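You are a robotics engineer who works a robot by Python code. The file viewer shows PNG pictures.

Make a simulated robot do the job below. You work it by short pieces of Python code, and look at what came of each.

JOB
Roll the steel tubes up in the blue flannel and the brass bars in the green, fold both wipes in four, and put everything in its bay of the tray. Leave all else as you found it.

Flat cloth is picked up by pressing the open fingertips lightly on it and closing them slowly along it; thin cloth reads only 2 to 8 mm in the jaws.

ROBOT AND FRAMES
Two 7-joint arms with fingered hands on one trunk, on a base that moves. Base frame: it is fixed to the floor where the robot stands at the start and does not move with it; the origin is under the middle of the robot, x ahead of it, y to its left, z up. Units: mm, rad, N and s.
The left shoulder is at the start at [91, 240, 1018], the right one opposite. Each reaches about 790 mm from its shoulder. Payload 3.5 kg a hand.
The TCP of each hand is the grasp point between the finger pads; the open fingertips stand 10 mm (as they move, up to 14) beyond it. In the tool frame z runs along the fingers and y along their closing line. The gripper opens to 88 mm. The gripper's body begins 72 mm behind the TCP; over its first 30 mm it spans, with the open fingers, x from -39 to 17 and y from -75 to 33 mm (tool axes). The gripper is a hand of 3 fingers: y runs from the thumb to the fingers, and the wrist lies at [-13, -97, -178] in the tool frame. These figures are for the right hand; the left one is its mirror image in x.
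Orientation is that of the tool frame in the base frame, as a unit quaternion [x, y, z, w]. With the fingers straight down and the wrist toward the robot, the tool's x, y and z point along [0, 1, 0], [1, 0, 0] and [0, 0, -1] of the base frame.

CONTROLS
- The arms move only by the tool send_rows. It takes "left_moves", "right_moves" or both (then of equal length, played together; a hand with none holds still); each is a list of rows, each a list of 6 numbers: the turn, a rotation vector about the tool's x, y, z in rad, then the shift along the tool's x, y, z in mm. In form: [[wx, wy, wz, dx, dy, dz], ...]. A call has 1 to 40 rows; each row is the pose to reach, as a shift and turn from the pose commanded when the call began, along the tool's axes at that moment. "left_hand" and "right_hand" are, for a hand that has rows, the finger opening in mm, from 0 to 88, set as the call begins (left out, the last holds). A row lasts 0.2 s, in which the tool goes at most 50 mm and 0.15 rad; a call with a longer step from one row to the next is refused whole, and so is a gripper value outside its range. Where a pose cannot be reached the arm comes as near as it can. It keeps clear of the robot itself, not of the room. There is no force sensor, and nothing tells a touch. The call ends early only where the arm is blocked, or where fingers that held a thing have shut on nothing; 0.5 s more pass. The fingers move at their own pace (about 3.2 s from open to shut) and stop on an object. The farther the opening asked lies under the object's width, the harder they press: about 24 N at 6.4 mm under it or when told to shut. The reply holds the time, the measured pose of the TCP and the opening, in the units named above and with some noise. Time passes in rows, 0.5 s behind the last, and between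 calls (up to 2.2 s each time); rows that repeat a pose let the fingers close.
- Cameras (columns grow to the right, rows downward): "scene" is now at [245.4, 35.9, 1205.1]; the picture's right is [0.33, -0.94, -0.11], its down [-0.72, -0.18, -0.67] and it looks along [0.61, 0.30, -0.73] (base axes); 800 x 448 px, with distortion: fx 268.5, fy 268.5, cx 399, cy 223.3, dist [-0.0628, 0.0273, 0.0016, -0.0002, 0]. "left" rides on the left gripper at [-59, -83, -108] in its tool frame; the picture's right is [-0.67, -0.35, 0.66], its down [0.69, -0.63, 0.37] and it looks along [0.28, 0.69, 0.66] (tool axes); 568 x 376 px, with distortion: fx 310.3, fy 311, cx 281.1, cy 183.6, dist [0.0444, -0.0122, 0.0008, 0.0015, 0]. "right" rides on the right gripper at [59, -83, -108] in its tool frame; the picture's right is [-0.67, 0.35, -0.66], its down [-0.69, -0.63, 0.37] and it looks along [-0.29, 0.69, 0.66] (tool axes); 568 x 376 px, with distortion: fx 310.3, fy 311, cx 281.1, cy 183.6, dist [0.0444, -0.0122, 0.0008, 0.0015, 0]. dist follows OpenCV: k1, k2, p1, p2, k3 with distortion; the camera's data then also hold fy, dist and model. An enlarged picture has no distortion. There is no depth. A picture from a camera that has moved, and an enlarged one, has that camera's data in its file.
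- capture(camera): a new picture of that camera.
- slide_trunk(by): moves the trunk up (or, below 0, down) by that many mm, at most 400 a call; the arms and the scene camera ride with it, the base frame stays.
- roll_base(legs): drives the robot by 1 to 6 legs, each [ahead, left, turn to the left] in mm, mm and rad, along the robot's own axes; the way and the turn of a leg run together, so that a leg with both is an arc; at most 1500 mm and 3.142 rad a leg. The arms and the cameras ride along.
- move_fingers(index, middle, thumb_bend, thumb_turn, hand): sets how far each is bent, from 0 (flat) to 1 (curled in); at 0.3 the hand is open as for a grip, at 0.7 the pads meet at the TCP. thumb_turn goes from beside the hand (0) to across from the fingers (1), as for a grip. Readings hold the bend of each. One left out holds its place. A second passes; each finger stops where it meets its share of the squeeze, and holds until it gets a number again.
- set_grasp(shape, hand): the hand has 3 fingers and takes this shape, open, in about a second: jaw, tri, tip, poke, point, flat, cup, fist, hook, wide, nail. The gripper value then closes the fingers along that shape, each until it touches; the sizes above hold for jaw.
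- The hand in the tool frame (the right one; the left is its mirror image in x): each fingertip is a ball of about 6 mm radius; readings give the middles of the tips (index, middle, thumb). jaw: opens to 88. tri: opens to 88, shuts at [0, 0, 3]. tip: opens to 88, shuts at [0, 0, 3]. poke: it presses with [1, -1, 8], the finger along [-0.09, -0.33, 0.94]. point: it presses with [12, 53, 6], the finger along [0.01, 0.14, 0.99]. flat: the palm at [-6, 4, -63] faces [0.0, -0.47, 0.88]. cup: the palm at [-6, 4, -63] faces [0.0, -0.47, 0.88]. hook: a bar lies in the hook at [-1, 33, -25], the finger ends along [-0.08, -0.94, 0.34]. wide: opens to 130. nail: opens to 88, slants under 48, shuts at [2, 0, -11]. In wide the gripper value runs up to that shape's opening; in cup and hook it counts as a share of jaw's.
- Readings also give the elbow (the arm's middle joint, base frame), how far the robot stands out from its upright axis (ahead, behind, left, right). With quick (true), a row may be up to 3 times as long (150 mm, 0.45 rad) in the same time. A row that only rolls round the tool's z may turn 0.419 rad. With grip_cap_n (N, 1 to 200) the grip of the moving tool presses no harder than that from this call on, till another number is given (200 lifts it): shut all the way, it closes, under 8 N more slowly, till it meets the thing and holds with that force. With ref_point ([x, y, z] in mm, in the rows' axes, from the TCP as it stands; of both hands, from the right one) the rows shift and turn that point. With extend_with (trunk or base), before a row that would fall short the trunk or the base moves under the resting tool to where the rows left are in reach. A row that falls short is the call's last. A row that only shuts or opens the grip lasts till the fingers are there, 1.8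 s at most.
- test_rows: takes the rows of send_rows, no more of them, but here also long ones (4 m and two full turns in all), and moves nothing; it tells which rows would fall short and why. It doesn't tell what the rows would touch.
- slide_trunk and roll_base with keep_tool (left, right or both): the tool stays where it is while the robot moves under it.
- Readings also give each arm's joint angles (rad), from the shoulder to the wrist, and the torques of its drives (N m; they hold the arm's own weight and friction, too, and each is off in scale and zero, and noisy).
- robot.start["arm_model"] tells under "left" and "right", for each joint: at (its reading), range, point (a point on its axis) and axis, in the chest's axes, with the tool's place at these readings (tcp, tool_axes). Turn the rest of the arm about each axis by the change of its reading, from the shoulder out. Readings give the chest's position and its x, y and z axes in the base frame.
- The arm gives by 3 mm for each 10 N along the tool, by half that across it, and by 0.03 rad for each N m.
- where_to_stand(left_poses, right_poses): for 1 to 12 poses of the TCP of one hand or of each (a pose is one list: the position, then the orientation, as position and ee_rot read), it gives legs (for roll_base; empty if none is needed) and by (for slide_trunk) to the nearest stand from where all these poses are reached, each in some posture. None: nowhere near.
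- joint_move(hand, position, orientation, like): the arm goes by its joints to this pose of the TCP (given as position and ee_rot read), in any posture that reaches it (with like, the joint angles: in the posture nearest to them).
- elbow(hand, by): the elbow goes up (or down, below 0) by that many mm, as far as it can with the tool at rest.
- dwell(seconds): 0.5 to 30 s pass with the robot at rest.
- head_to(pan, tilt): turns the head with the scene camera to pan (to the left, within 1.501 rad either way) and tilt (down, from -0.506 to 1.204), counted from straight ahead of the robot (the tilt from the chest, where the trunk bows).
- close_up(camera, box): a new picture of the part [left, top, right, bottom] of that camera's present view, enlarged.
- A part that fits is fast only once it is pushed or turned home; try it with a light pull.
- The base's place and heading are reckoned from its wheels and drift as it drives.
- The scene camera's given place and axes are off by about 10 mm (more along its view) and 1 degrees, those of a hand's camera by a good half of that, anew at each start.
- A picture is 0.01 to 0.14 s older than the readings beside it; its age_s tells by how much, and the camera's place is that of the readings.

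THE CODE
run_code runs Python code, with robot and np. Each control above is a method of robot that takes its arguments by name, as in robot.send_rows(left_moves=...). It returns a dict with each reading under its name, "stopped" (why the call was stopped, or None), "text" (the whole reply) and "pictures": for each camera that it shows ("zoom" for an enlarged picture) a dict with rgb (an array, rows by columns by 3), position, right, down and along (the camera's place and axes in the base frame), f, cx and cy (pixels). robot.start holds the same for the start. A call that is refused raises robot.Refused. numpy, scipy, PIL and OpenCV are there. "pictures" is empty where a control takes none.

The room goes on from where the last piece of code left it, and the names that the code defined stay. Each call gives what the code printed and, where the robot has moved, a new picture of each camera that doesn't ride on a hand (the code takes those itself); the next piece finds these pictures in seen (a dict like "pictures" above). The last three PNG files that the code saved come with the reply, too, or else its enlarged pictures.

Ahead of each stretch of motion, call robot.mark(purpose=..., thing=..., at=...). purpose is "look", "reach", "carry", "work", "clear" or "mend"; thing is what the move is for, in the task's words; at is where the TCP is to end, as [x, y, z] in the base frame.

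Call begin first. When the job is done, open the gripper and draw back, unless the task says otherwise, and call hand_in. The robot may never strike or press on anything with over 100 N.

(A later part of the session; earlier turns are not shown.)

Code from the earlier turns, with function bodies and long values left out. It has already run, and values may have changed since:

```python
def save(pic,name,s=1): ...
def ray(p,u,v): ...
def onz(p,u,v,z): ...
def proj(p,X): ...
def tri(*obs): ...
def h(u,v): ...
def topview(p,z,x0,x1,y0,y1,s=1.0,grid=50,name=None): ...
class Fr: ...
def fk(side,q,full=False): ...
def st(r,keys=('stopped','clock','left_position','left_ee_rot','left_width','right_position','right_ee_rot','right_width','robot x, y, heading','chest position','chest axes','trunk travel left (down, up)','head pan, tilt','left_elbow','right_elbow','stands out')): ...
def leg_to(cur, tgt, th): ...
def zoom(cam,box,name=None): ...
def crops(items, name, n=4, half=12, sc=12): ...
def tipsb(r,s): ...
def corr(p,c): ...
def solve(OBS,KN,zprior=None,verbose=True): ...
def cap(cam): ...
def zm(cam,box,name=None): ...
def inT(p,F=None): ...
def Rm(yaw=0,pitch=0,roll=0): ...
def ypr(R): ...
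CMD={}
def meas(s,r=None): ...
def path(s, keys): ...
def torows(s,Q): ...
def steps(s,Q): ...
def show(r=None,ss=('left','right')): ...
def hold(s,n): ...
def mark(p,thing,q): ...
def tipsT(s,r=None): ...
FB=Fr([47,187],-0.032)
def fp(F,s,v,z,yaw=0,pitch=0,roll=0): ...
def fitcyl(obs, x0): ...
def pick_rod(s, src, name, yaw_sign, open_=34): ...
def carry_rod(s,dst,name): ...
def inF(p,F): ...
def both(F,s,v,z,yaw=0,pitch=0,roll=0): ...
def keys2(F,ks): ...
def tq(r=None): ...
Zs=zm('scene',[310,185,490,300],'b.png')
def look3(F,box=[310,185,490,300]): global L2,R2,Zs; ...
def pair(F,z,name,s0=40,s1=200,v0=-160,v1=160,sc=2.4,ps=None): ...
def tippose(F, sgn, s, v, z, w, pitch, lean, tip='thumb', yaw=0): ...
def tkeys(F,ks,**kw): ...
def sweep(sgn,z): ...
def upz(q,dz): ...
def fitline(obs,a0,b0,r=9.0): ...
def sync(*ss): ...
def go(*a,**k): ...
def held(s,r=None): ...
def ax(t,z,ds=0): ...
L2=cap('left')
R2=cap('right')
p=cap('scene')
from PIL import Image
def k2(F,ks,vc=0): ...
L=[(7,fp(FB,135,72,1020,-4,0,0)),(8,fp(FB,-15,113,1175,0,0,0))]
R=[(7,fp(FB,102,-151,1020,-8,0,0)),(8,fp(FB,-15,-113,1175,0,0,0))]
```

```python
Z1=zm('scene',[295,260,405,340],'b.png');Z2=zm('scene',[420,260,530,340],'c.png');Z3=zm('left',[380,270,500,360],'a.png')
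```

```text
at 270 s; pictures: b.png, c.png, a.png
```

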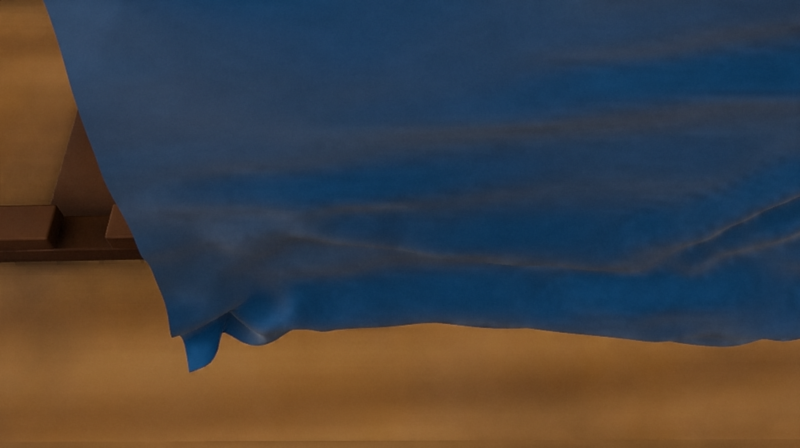

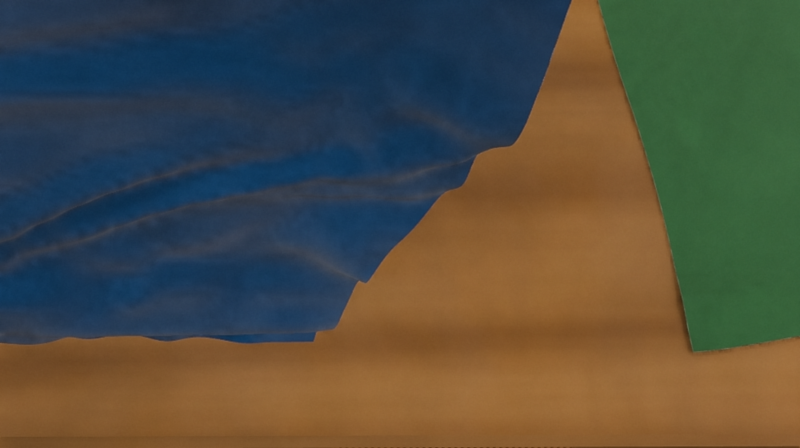

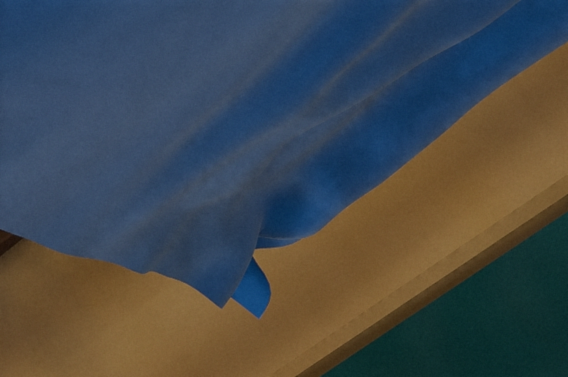

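```python
print(tri((inF(Z1,FB),190,372),(inF(Z3,FB),261,318)))
print(tri((inF(Z1,FB),172,335),(inF(Z3,FB),223,308)))
Z4=zm('right',[70,260,220,340],'a.png')
print(tri((inF(Zs,FB),175,132),(inF(L2,FB),*h(548,560))), tri((inF(Zs,FB),609,140),(inF(R2,FB),*h(560,538))))
print(tri((inF(Z2,FB),515,145),(inF(R2,FB),*h(368,610))), tri((inF(Z2,FB),335,328),(inF(R2,FB),*h(225,603))))
```

```text
(array([-34.8, 152.3, 907.3]), [0.2, 0.2])
(array([-34. , 150.9, 935.4]), [0.3, 0.3])
(array([ -22.3,  130.6, 1168.5]), [0.6, 0.6]) (array([ -27.6, -129.2, 1169. ]), [0.1, 0.1])
(array([ -25.4, -139.6, 1043.9]), [0.0, 0.0]) (array([ -18.3, -117.8,  909.1]), [0.5, 0.5])
at 270 s; pictures: a.png
```

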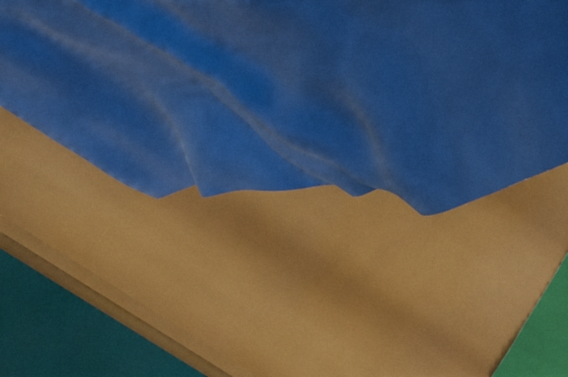

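```python
ks=k2(FB,[(3,-14,113,1128,0,0),(4,52,113,1060,0,0),(5,150,113,965,0,0),(4,228,113,895,0,0),(4,270,113,864,0,0)])
mark('mend','blue flannel',ks['L'][-1][1])
r=go(**ks);tq()
look3(FB,[300,180,520,345])
```

```text
t274.5 left [319.8 290.8 865.2  -1.8   0.2   0. ] err [-0.7 -0.5  1.2  0.1  0.2  0. ] w 0.0 bend [0.72, 0.71, 0.7, 1.0]
t274.5 right [313.6  66.4 865.1  -1.8  -0.2  -0. ] err [ 0.4  1.   1.1  0.1 -0.2 -0. ] w 0.0 bend [0.72, 0.7, 0.7, 1.0]
[9.61, 3.56, 6.3, 4.36, -0.15, 0.19, 0.15] [13.5, 3.11, 5.22, 2.56, -0.25, 0.13, 0.11]
at 275 s; pictures: scene, b.png, a.png, c.png
```

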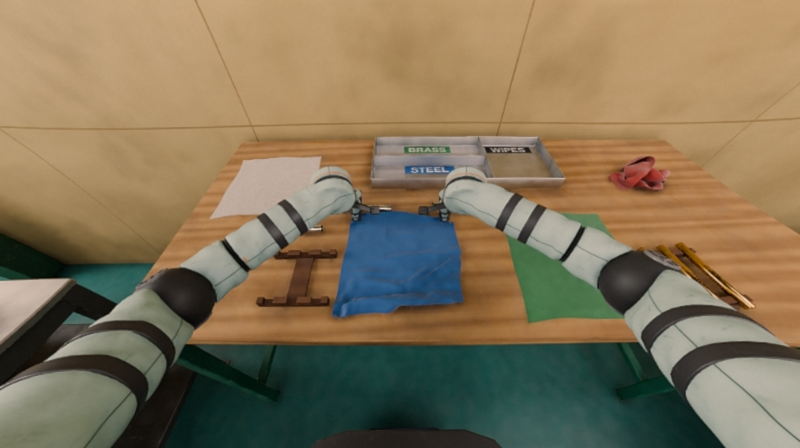

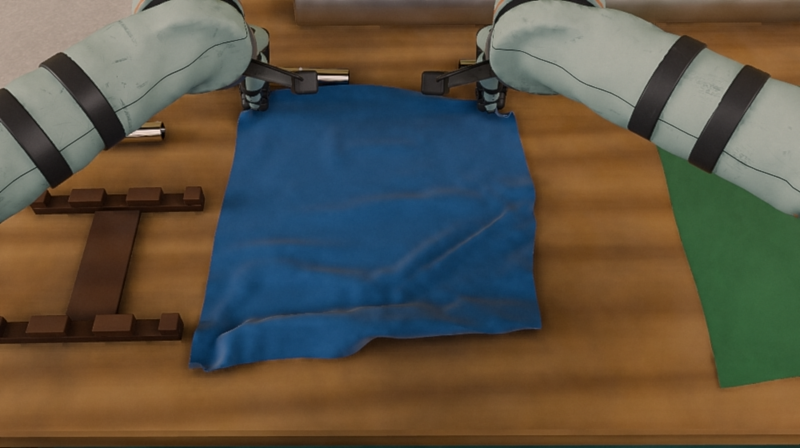

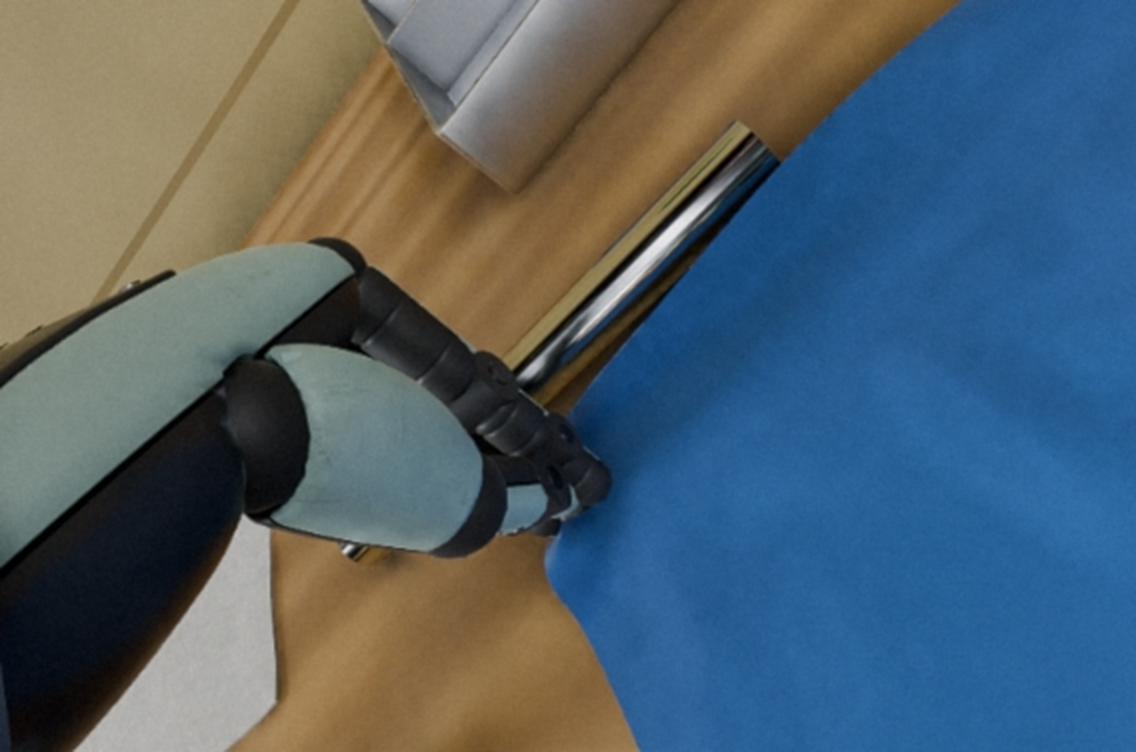

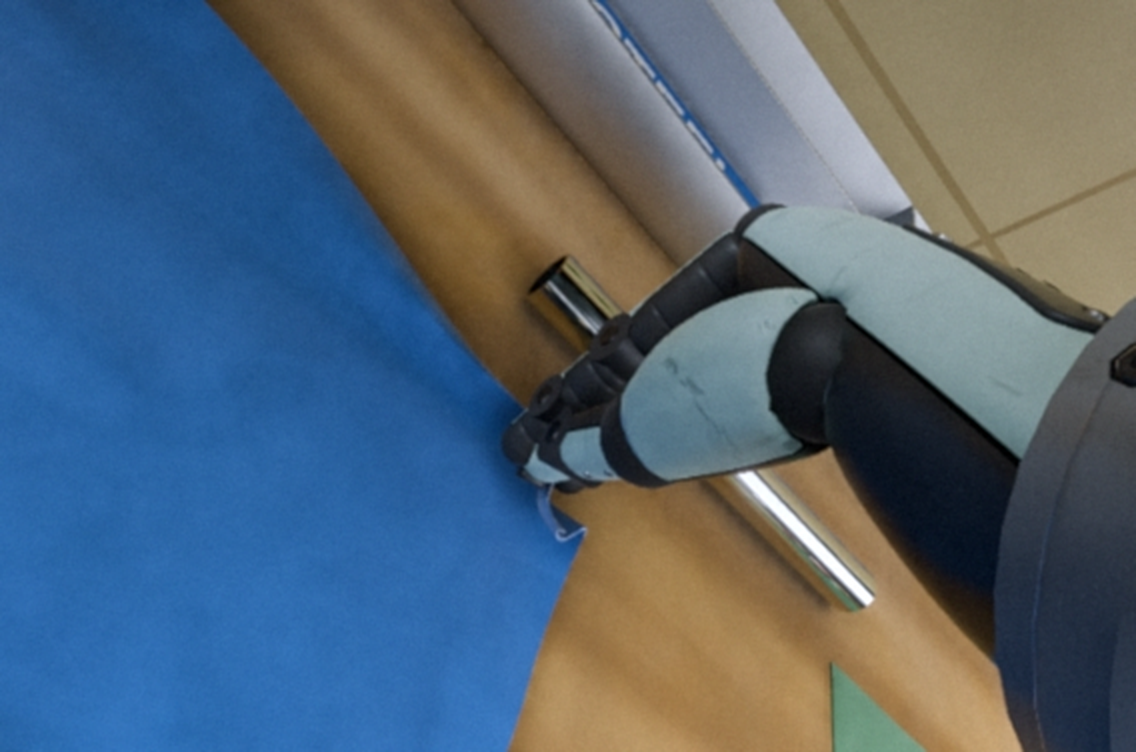

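```python
print('t2',onz(inF(L2,FB),*h(759,142),859).round(1),onz(inF(L2,FB),*h(351,552),859).round(1))
print('t3',onz(inF(R2,FB),*h(548,275),859).round(1),onz(inF(R2,FB),*h(862,602),859).round(1))
topview(inF(Zs,FB),851,-50,330,-200,200,2.4,20,'b.png')
Image.fromarray(np.vstack([topview(inF(L2,FB),859,270,370,-60,260,3,20),topview(inF(R2,FB),859,270,370,-330,-10,3,20)])).save('a.png')
```

```text
t2 [312.5  24.9 859. ] [316.1 202.8 859. ]
t3 [325.6 -88.6 859. ] [ 330.1 -267.9  859. ]
at 275 s; pictures: b.png, a.png
```

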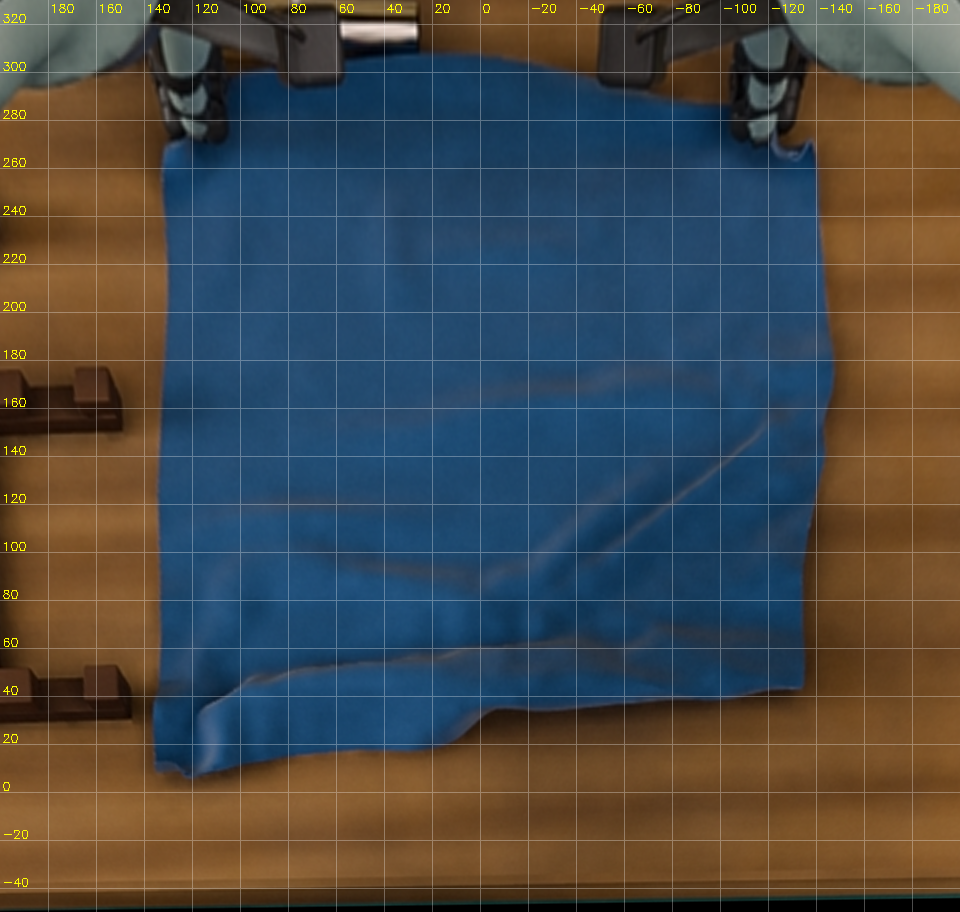

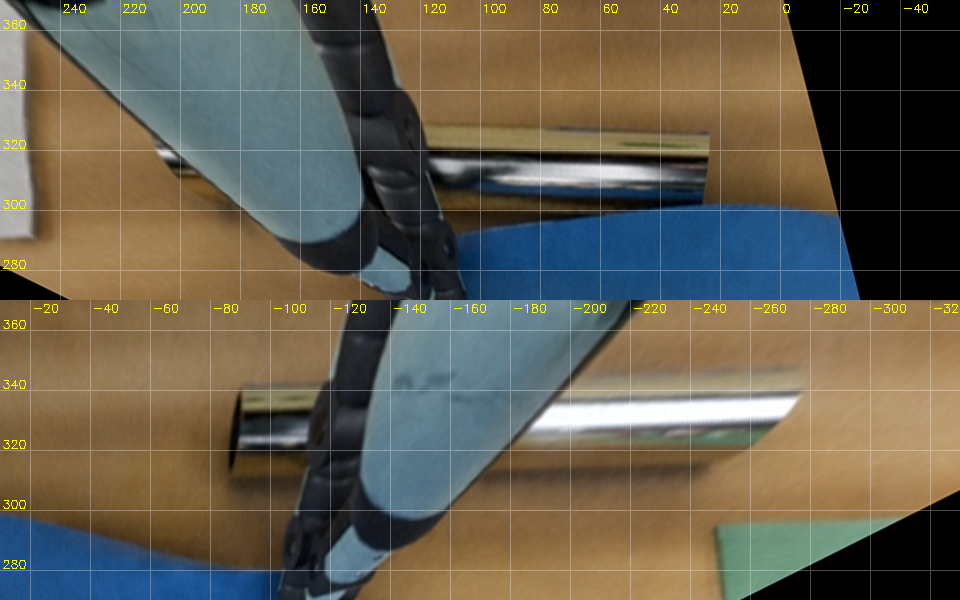

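```python
t2=fp(FB,314.3,114,861.4,-1.2);t3=fp(FB,327.8,-178,861.4,1.4)
mark('clear','blue flannel',upz(CMD['left'],25))
go(L=hold('left',2),R=hold('right',2),lh=20,rh=20,quiet=True)
mark('reach','steel tubes',t2)
r=go(L=[(3,fp(FB,274,113,886)),(4,upz(t2,29))],R=[(3,fp(FB,274,-118,886)),(4,upz(t3,29))],lh=29,rh=32)
look3(FB,[300,180,520,345])
Image.fromarray(np.vstack([topview(inF(L2,FB),859,270,370,-60,260,3,20),topview(inF(R2,FB),859,270,370,-330,-10,3,20)])).save('c.png')
```

```text
t277.7 left [364.5 290.  891.6  -3.1   0.2   0. ] err [-0.3 -0.9  1.2 -0.   0.2  0. ] w 28.1 bend [0.57, 0.57, 0.57, 1.0]
t277.7 right [369.7  -1.7 891.5  -0.8  -0.1  -0.2] err [ 0.8 -0.3  1.1 -0.3 -0.1 -0.2] w 31.8 bend [0.56, 0.56, 0.56, 1.0]
at 278 s; pictures: scene, b.png, a.png, c.png
```

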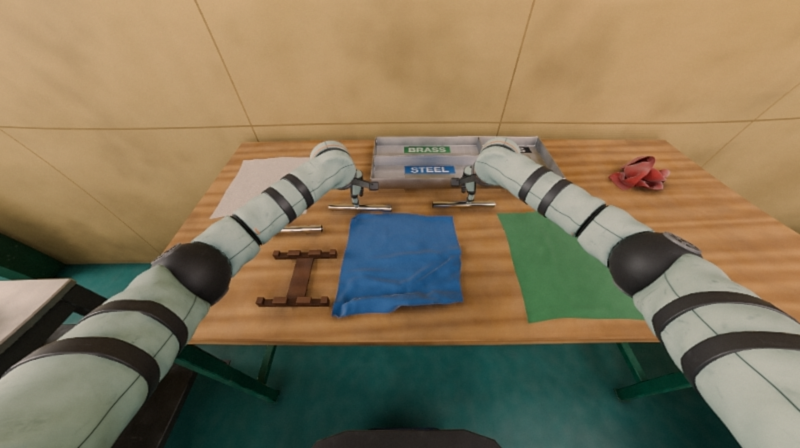

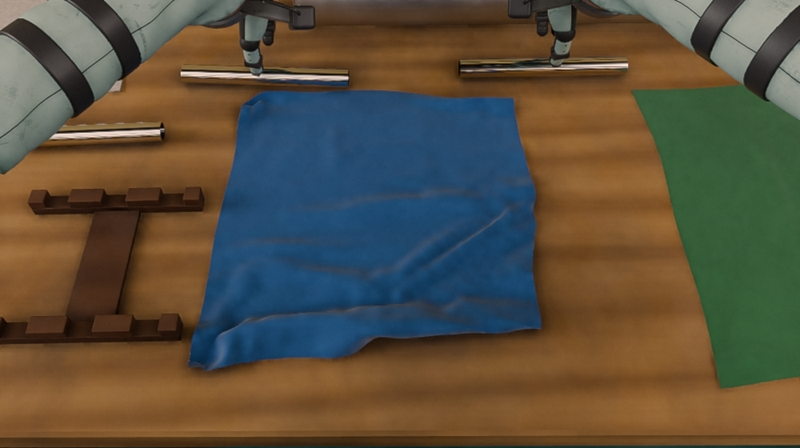

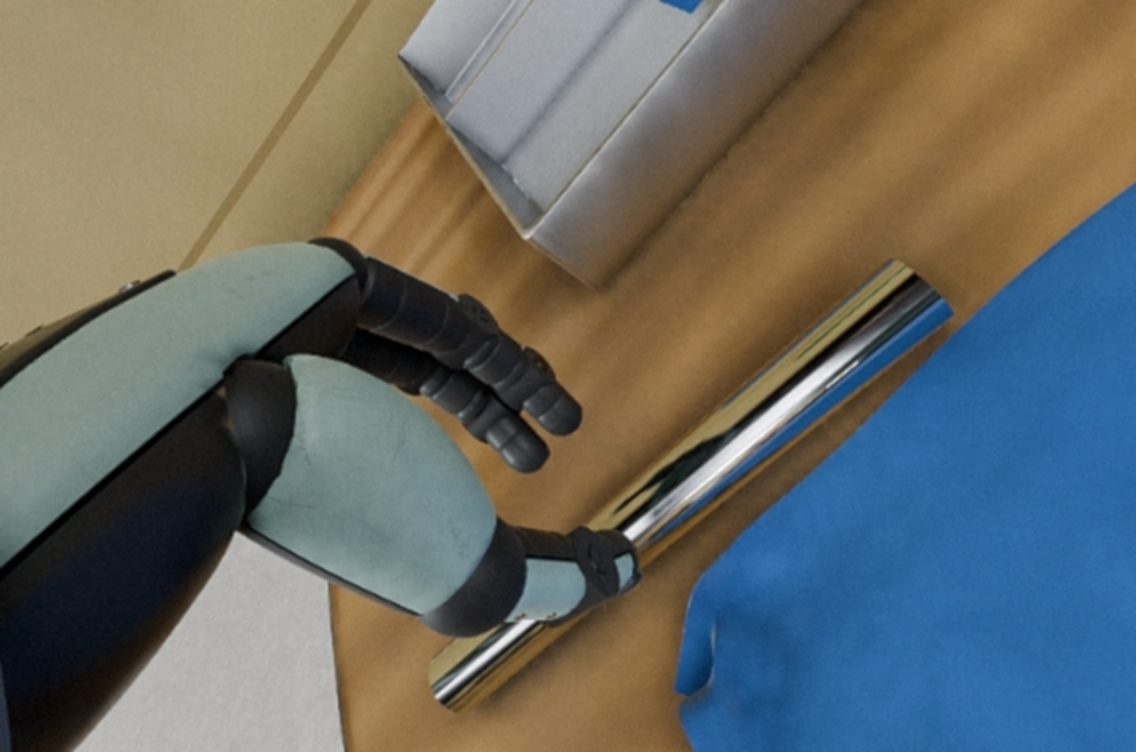

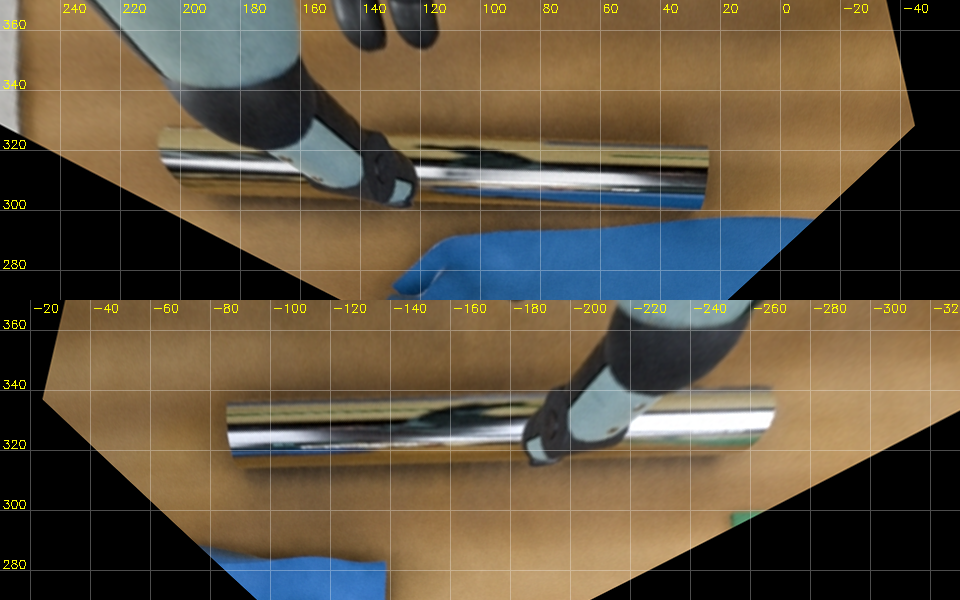

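```python
t2=fp(FB,313.8,115,861.0,-2);t3=fp(FB,327.0,-176.5,861.2,1.8)
mark('reach','steel tubes',t2)
go(L=[(4,t2)],R=[(4,t3)])
r=go(L=hold('left',1),R=hold('right',1),lh=0,rh=0,grip_cap_n=18)
print(r['left_fingertips'],r['right_fingertips'],held('left'),held('right'))
L2=cap('left');R2=cap('right');save(L2,'a.png',2);save(R2,'c.png',2)
```

```text
t279.0 left [364.5 291.7 862.1  -3.7   0.2   0. ] err [ 0.2 -0.2  1.1  0.1  0.2  0. ] w 28.1 bend [0.57, 0.57, 0.57, 1.0]
t279.0 right [369.    0.4 862.3  -0.2  -0.1  -0.2] err [ 0.8  0.3  1.1 -0.2 -0.1 -0.2] w 31.8 bend [0.56, 0.56, 0.56, 1.0]
t280.8 left [364.2 291.4 862.1  -3.7   0.2   0. ] err [-0.1 -0.5  1.1  0.1  0.2  0. ] w 11.5 bend [0.65, 0.65, 0.63, 1.0]
t280.8 right [369.    0.4 862.2  -0.2  -0.1  -0.2] err [ 0.8  0.3  1.  -0.2 -0.1 -0.2] w 14.1 bend [0.65, 0.65, 0.62, 1.0]
[[-3.7, 11.1, 3.0], [10.2, 11.3, 3.8], [-0.3, -13.7, 2.1]] [[3.8, 11.1, 2.2], [-9.4, 12.2, 2.2], [0.0, -14.1, 2.5]] 24.9 25.8
at 281 s; pictures: scene, a.png, c.png
```

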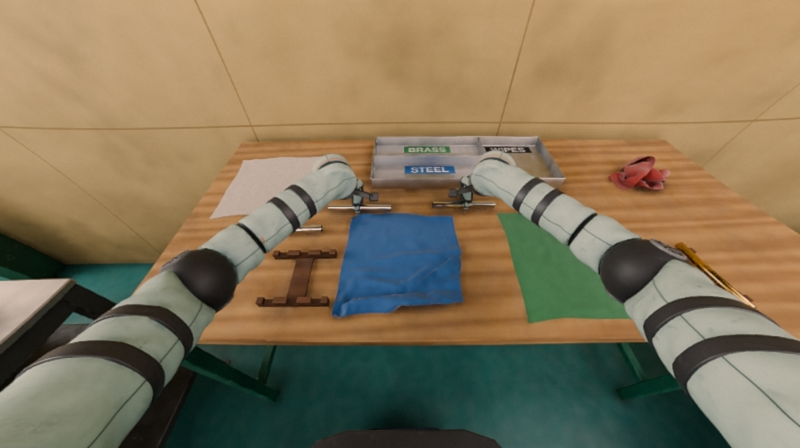

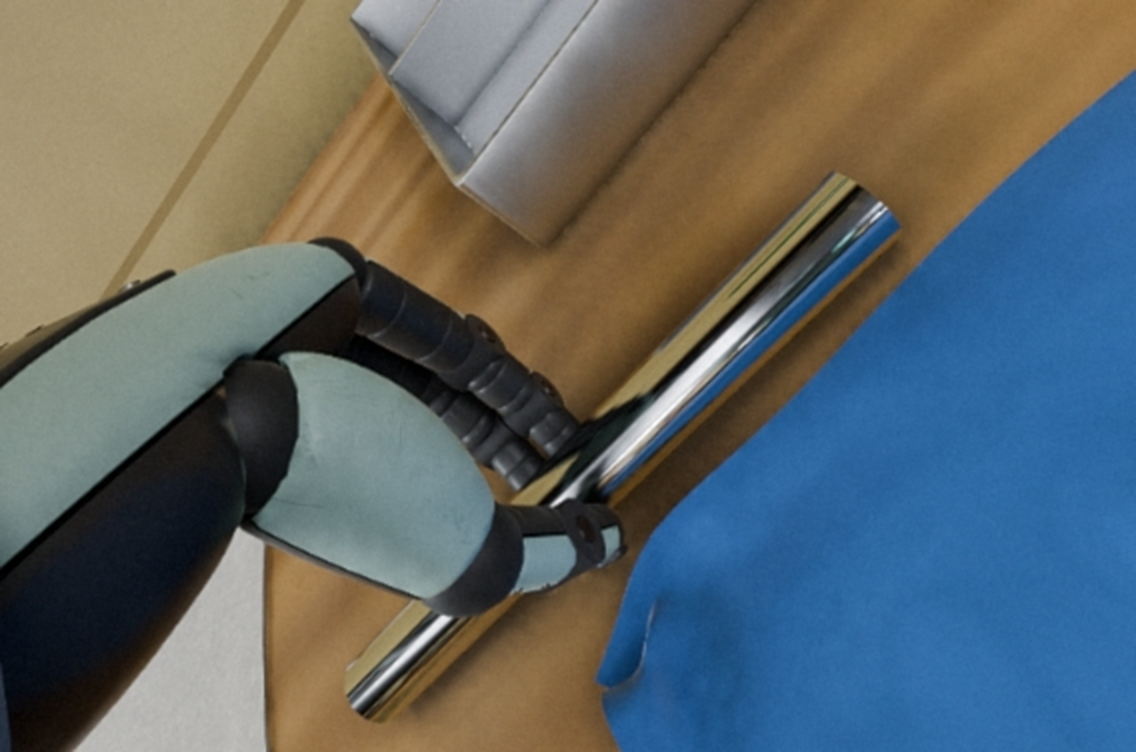

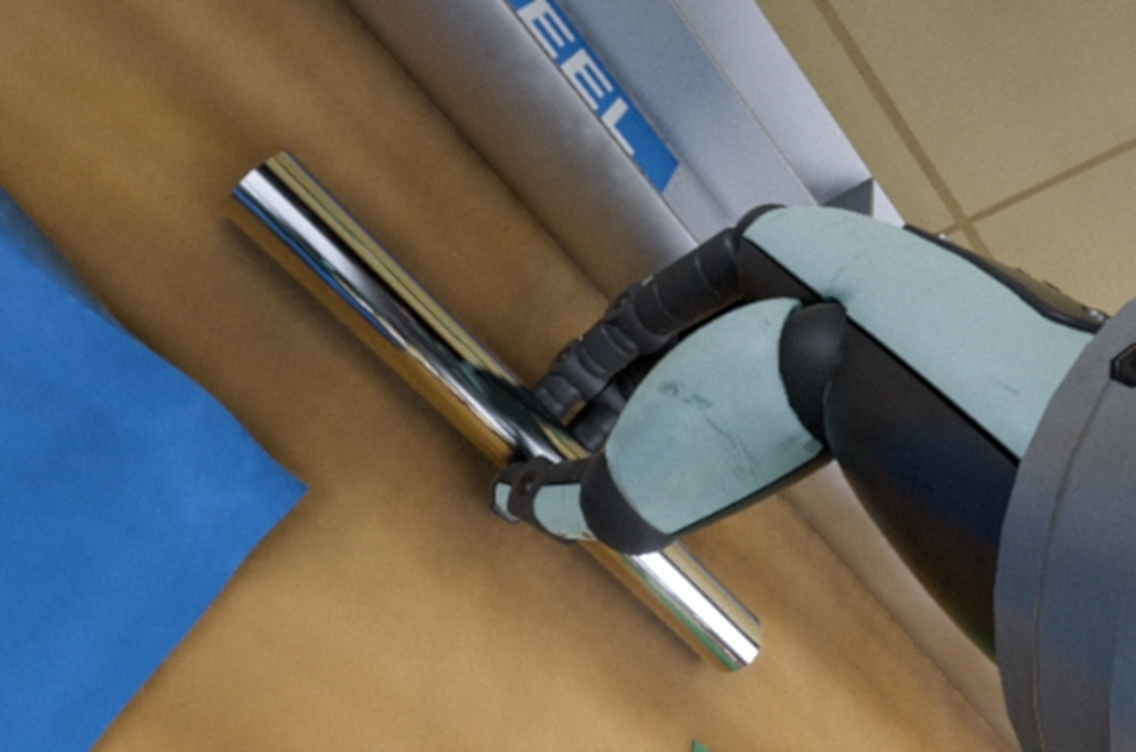

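```python
d2=fp(FB,136,-2,861.9)
mark('carry','steel tubes',d2)
r=go(L=[(3,fp(FB,310,113,888,-2)),(6,fp(FB,150,7,890)),(4,d2)],R=[(3,fp(FB,324,-177,888,1.8)),(10,fp(FB,135,-195,905,0))])
print(held('left'),held('right'));tq()
L2=cap('left');R2=cap('right');save(L2,'a.png',2);save(R2,'c.png',2)
```

```text
t284.4 left [181.7 179.6 863.8  -1.8   0.    0. ] err [-1.2 -1.   1.9  0.1  0.   0. ] w 11.8 bend [0.66, 0.65, 0.63, 1.0]
t284.4 right [175.6 -11.5 906.3  -1.8  -0.2  -0.1] err [-0.   0.7  1.3  0.1 -0.2 -0.1] w 14.1 bend [0.65, 0.65, 0.62, 1.0]
25.7 26.0
[8.4, 0.85, 6.42, 5.04, -0.18, 0.06, 0.12] [11.0, 4.28, 5.96, 2.05, -0.3, 0.01, 0.07]
at 284 s; pictures: scene, a.png, c.png
```

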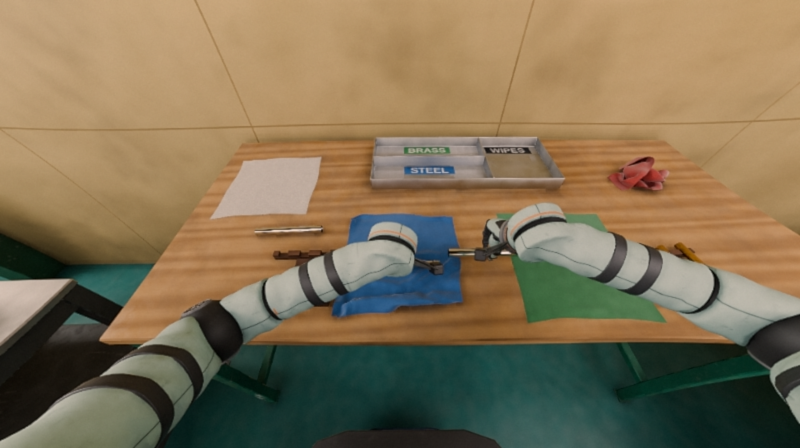

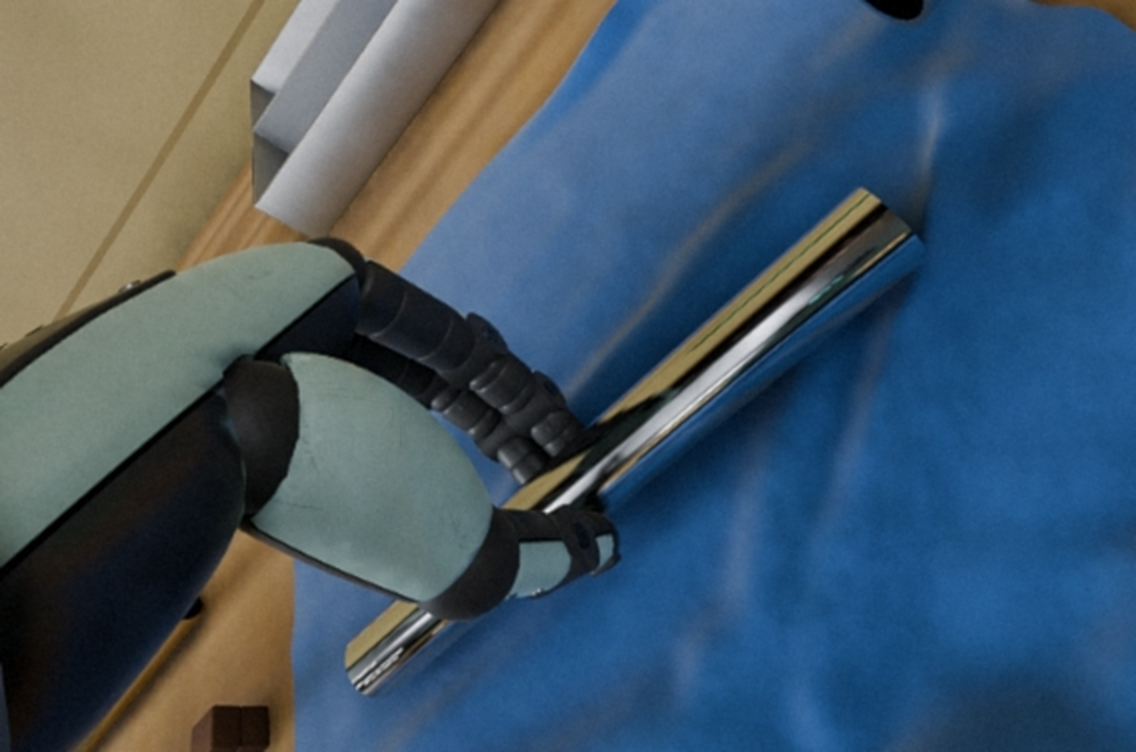

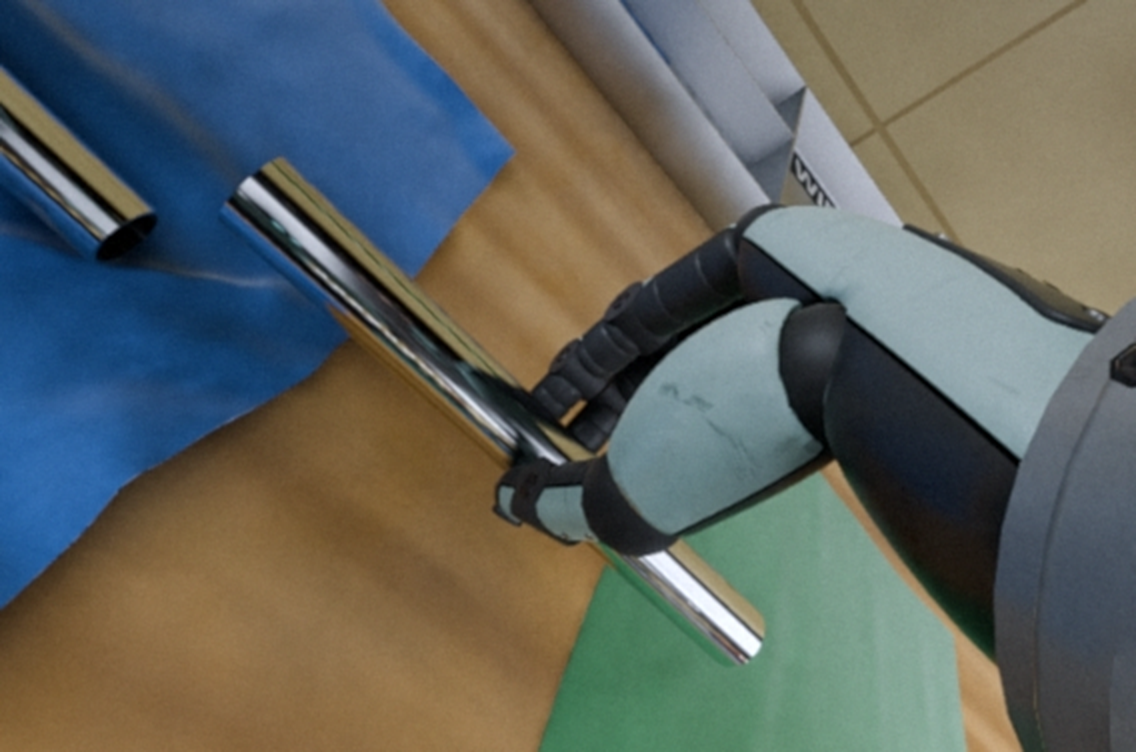

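```python
t1=np.array([287,463,861.0,0,0,0.])
d3=fp(FB,102,-2,862.0)
mark('clear','steel tubes',upz(CMD['left'],30))
go(L=hold('left',2),lh=24,quiet=True)
mark('carry','steel tubes',d3)
r=go(L=[(3,fp(FB,138,2,895)),(5,fp(FB,190,170,910)),(5,upz(t1,32))],R=[(3,fp(FB,134,-193,905)),(10,upz(d3,26))])
look3(FB,[240,200,480,335])
Image.fromarray(np.vstack([topview(inT(L2),859,240,340,330,650,3,20),topview(inF(R2,FB),860,60,180,-160,160,3,20)])).save('a.png')
```

```text
t289.6 left [286.2 462.2 894.5   0.2   0.2   0. ] err [-0.8 -0.8  1.5  0.2  0.2  0. ] w 23.3 bend [0.59, 0.59, 0.6, 1.0]
t289.6 right [150.2 181.8 888.6  -1.8   0.    0. ] err [1.3 0.1 0.6 0.1 0.  0. ] w 14.1 bend [0.65, 0.65, 0.62, 1.0]
at 290 s; pictures: scene, b.png, c.png, a.png
```

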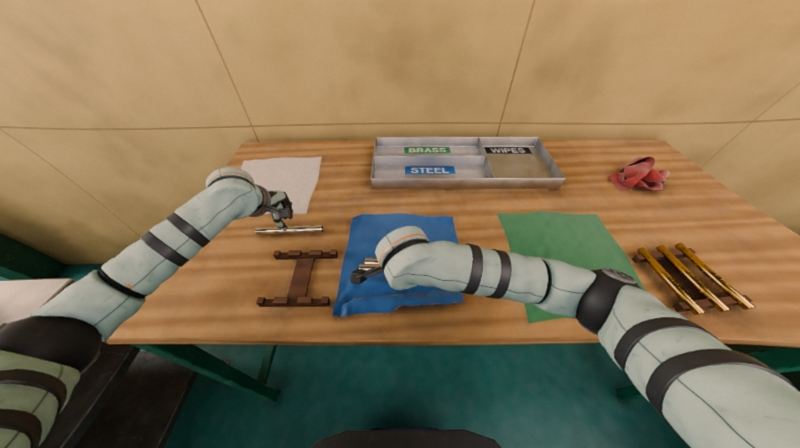

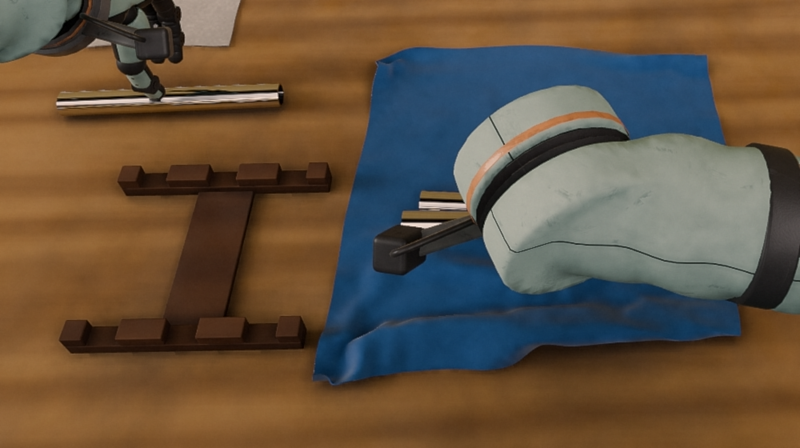

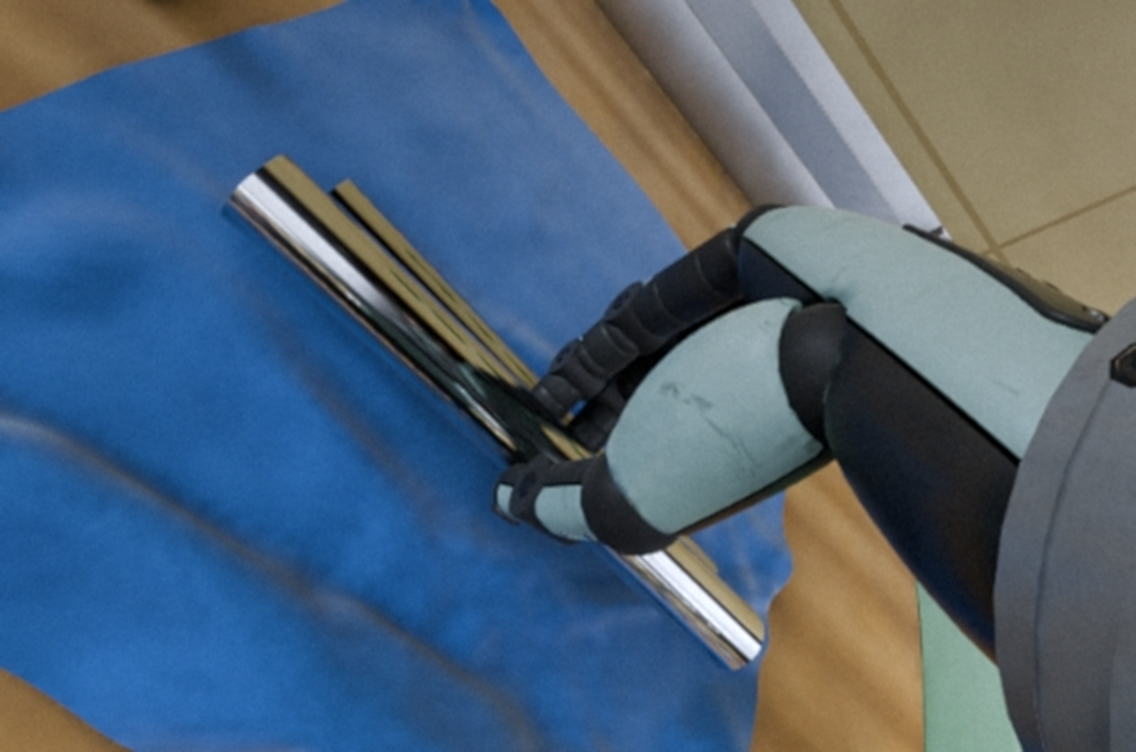

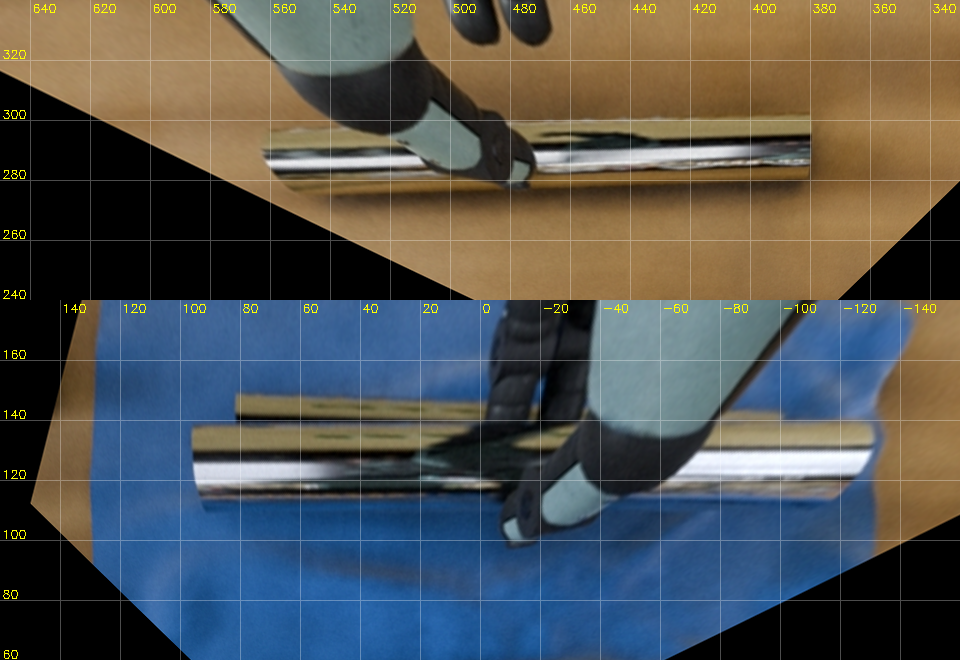

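```python
t1=np.array([288,466.5,861.0,1.5,0,0.]);d3=fp(FB,99,-6,862.0,-1)
mark('carry','steel tubes',d3)
go(L=[(4,t1)],R=[(4,d3)],lh=31)
r=go(L=hold('left',3),R=hold('right',3),lh=0,rh=23,grip_cap_n=18)
print(r['left_fingertips'],r['right_fingertips'],held('left'),held('right'))
L2=cap('left');R2=cap('right');save(L2,'a.png',2);save(R2,'c.png',2)
```

```text
t291.4 left [286.6 466.4 862.5   1.4   0.1  -0.3] err [-1.4 -0.1  1.5 -0.1  0.1 -0.3] w 29.2 bend [0.56, 0.56, 0.57, 1.0]
t291.4 right [146.8 177.8 863.1  -2.8   0.1  -0.1] err [ 1.  -0.   1.1  0.   0.1 -0.1] w 13.7 bend [0.65, 0.65, 0.62, 1.0]
t293.0 left [286.5 466.3 862.4   1.4   0.1  -0.3] err [-1.5 -0.2  1.4 -0.1  0.1 -0.3] w 13.3 bend [0.63, 0.63, 0.65, 1.0]
t293.0 right [147.  177.7 862.5  -2.8   0.1  -0.1] err [ 1.2 -0.1  0.5  0.   0.1 -0.1] w 23.7 bend [0.6, 0.6, 0.59, 1.0]
[[-5.0, 14.5, 2.8], [9.4, 14.0, 3.1], [-0.6, -10.9, 2.0]] [[4.4, 16.9, 3.1], [-9.9, 16.3, 3.9], [-1.0, -17.6, 2.3]] 25.1 34.2
at 293 s; pictures: scene, a.png, c.png
```

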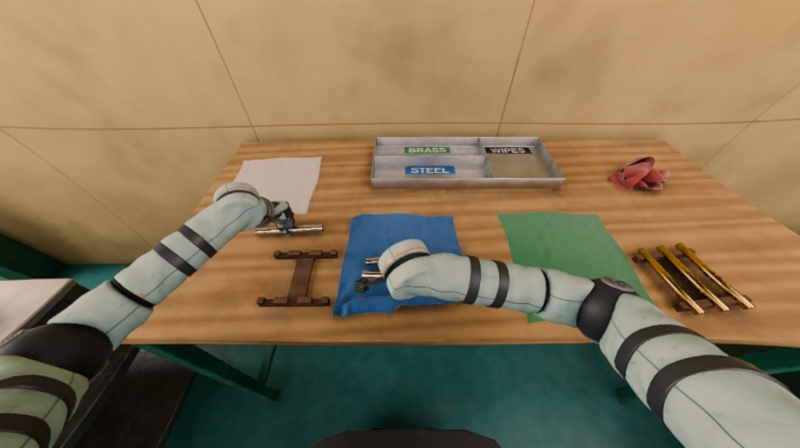

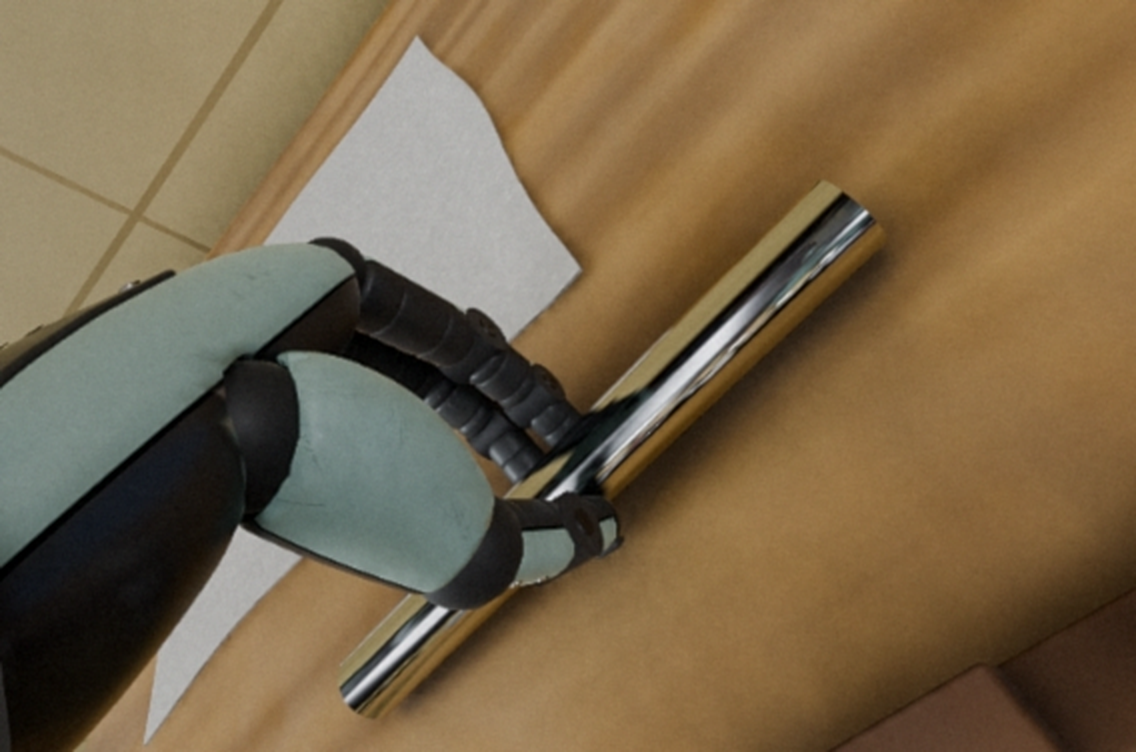

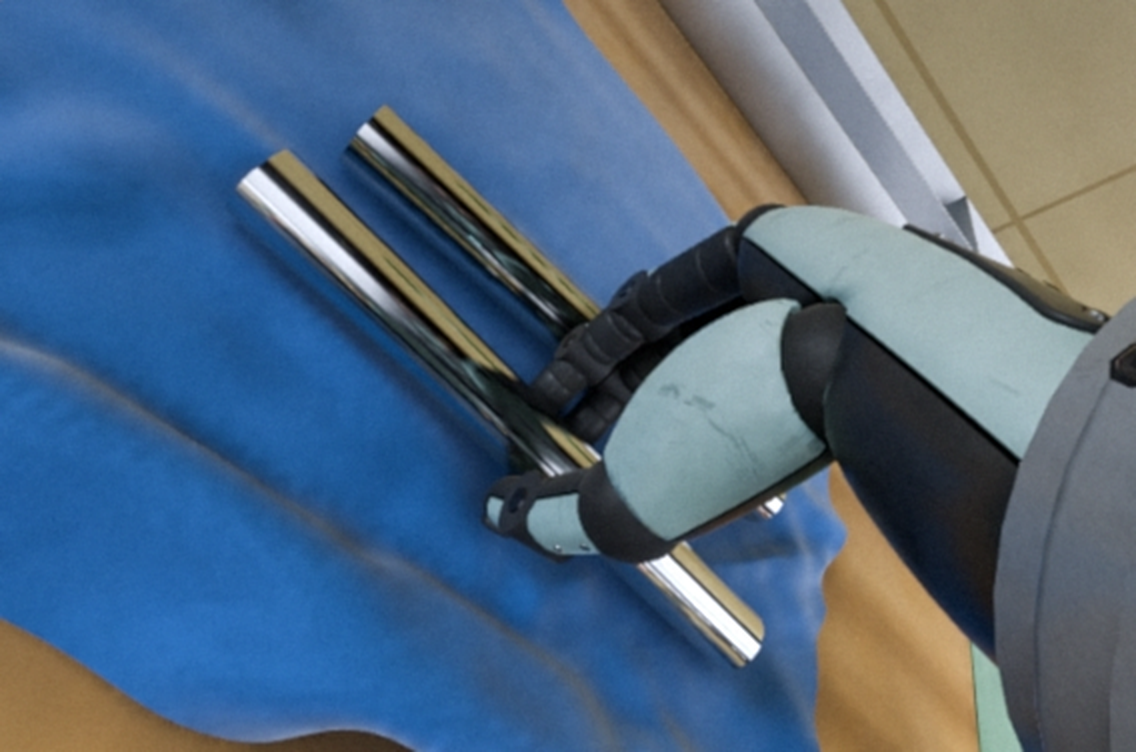

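```python
d1=fp(FB,65,-4,862.2,-1)
mark('carry','steel tubes',d1)
r=go(L=[(4,np.array([284,463,905,1.3,0,0.])),(6,fp(FB,140,150,915,1)),(5,fp(FB,68,2,893,-1)),(4,d1)],R=[(3,fp(FB,99,-9,893,-1)),(8,fp(FB,45,-180,905)),(8,fp(FB,35,-180,900))])
print(held('left'));tq()
look3(FB,[310,225,490,330])
```

```text
t298.0 left [111.6 180.4 863.4  -2.8   0.2  -0.3] err [-0.3 -0.5  1.2  0.   0.2 -0.3] w 12.6 bend [0.63, 0.63, 0.65, 1.0]
t298.0 right [ 76.5   6.4 900.3  -1.8  -0.1  -0.2] err [ 0.3  0.5  0.3  0.1 -0.1 -0.2] w 23.7 bend [0.6, 0.6, 0.59, 1.0]
25.4
[7.39, 0.86, 6.15, 5.17, -0.17, -0.1, 0.17] [8.58, 4.49, 4.95, 2.96, -0.19, -0.14, 0.14]
at 298 s; pictures: scene, b.png, a.png, c.png
```

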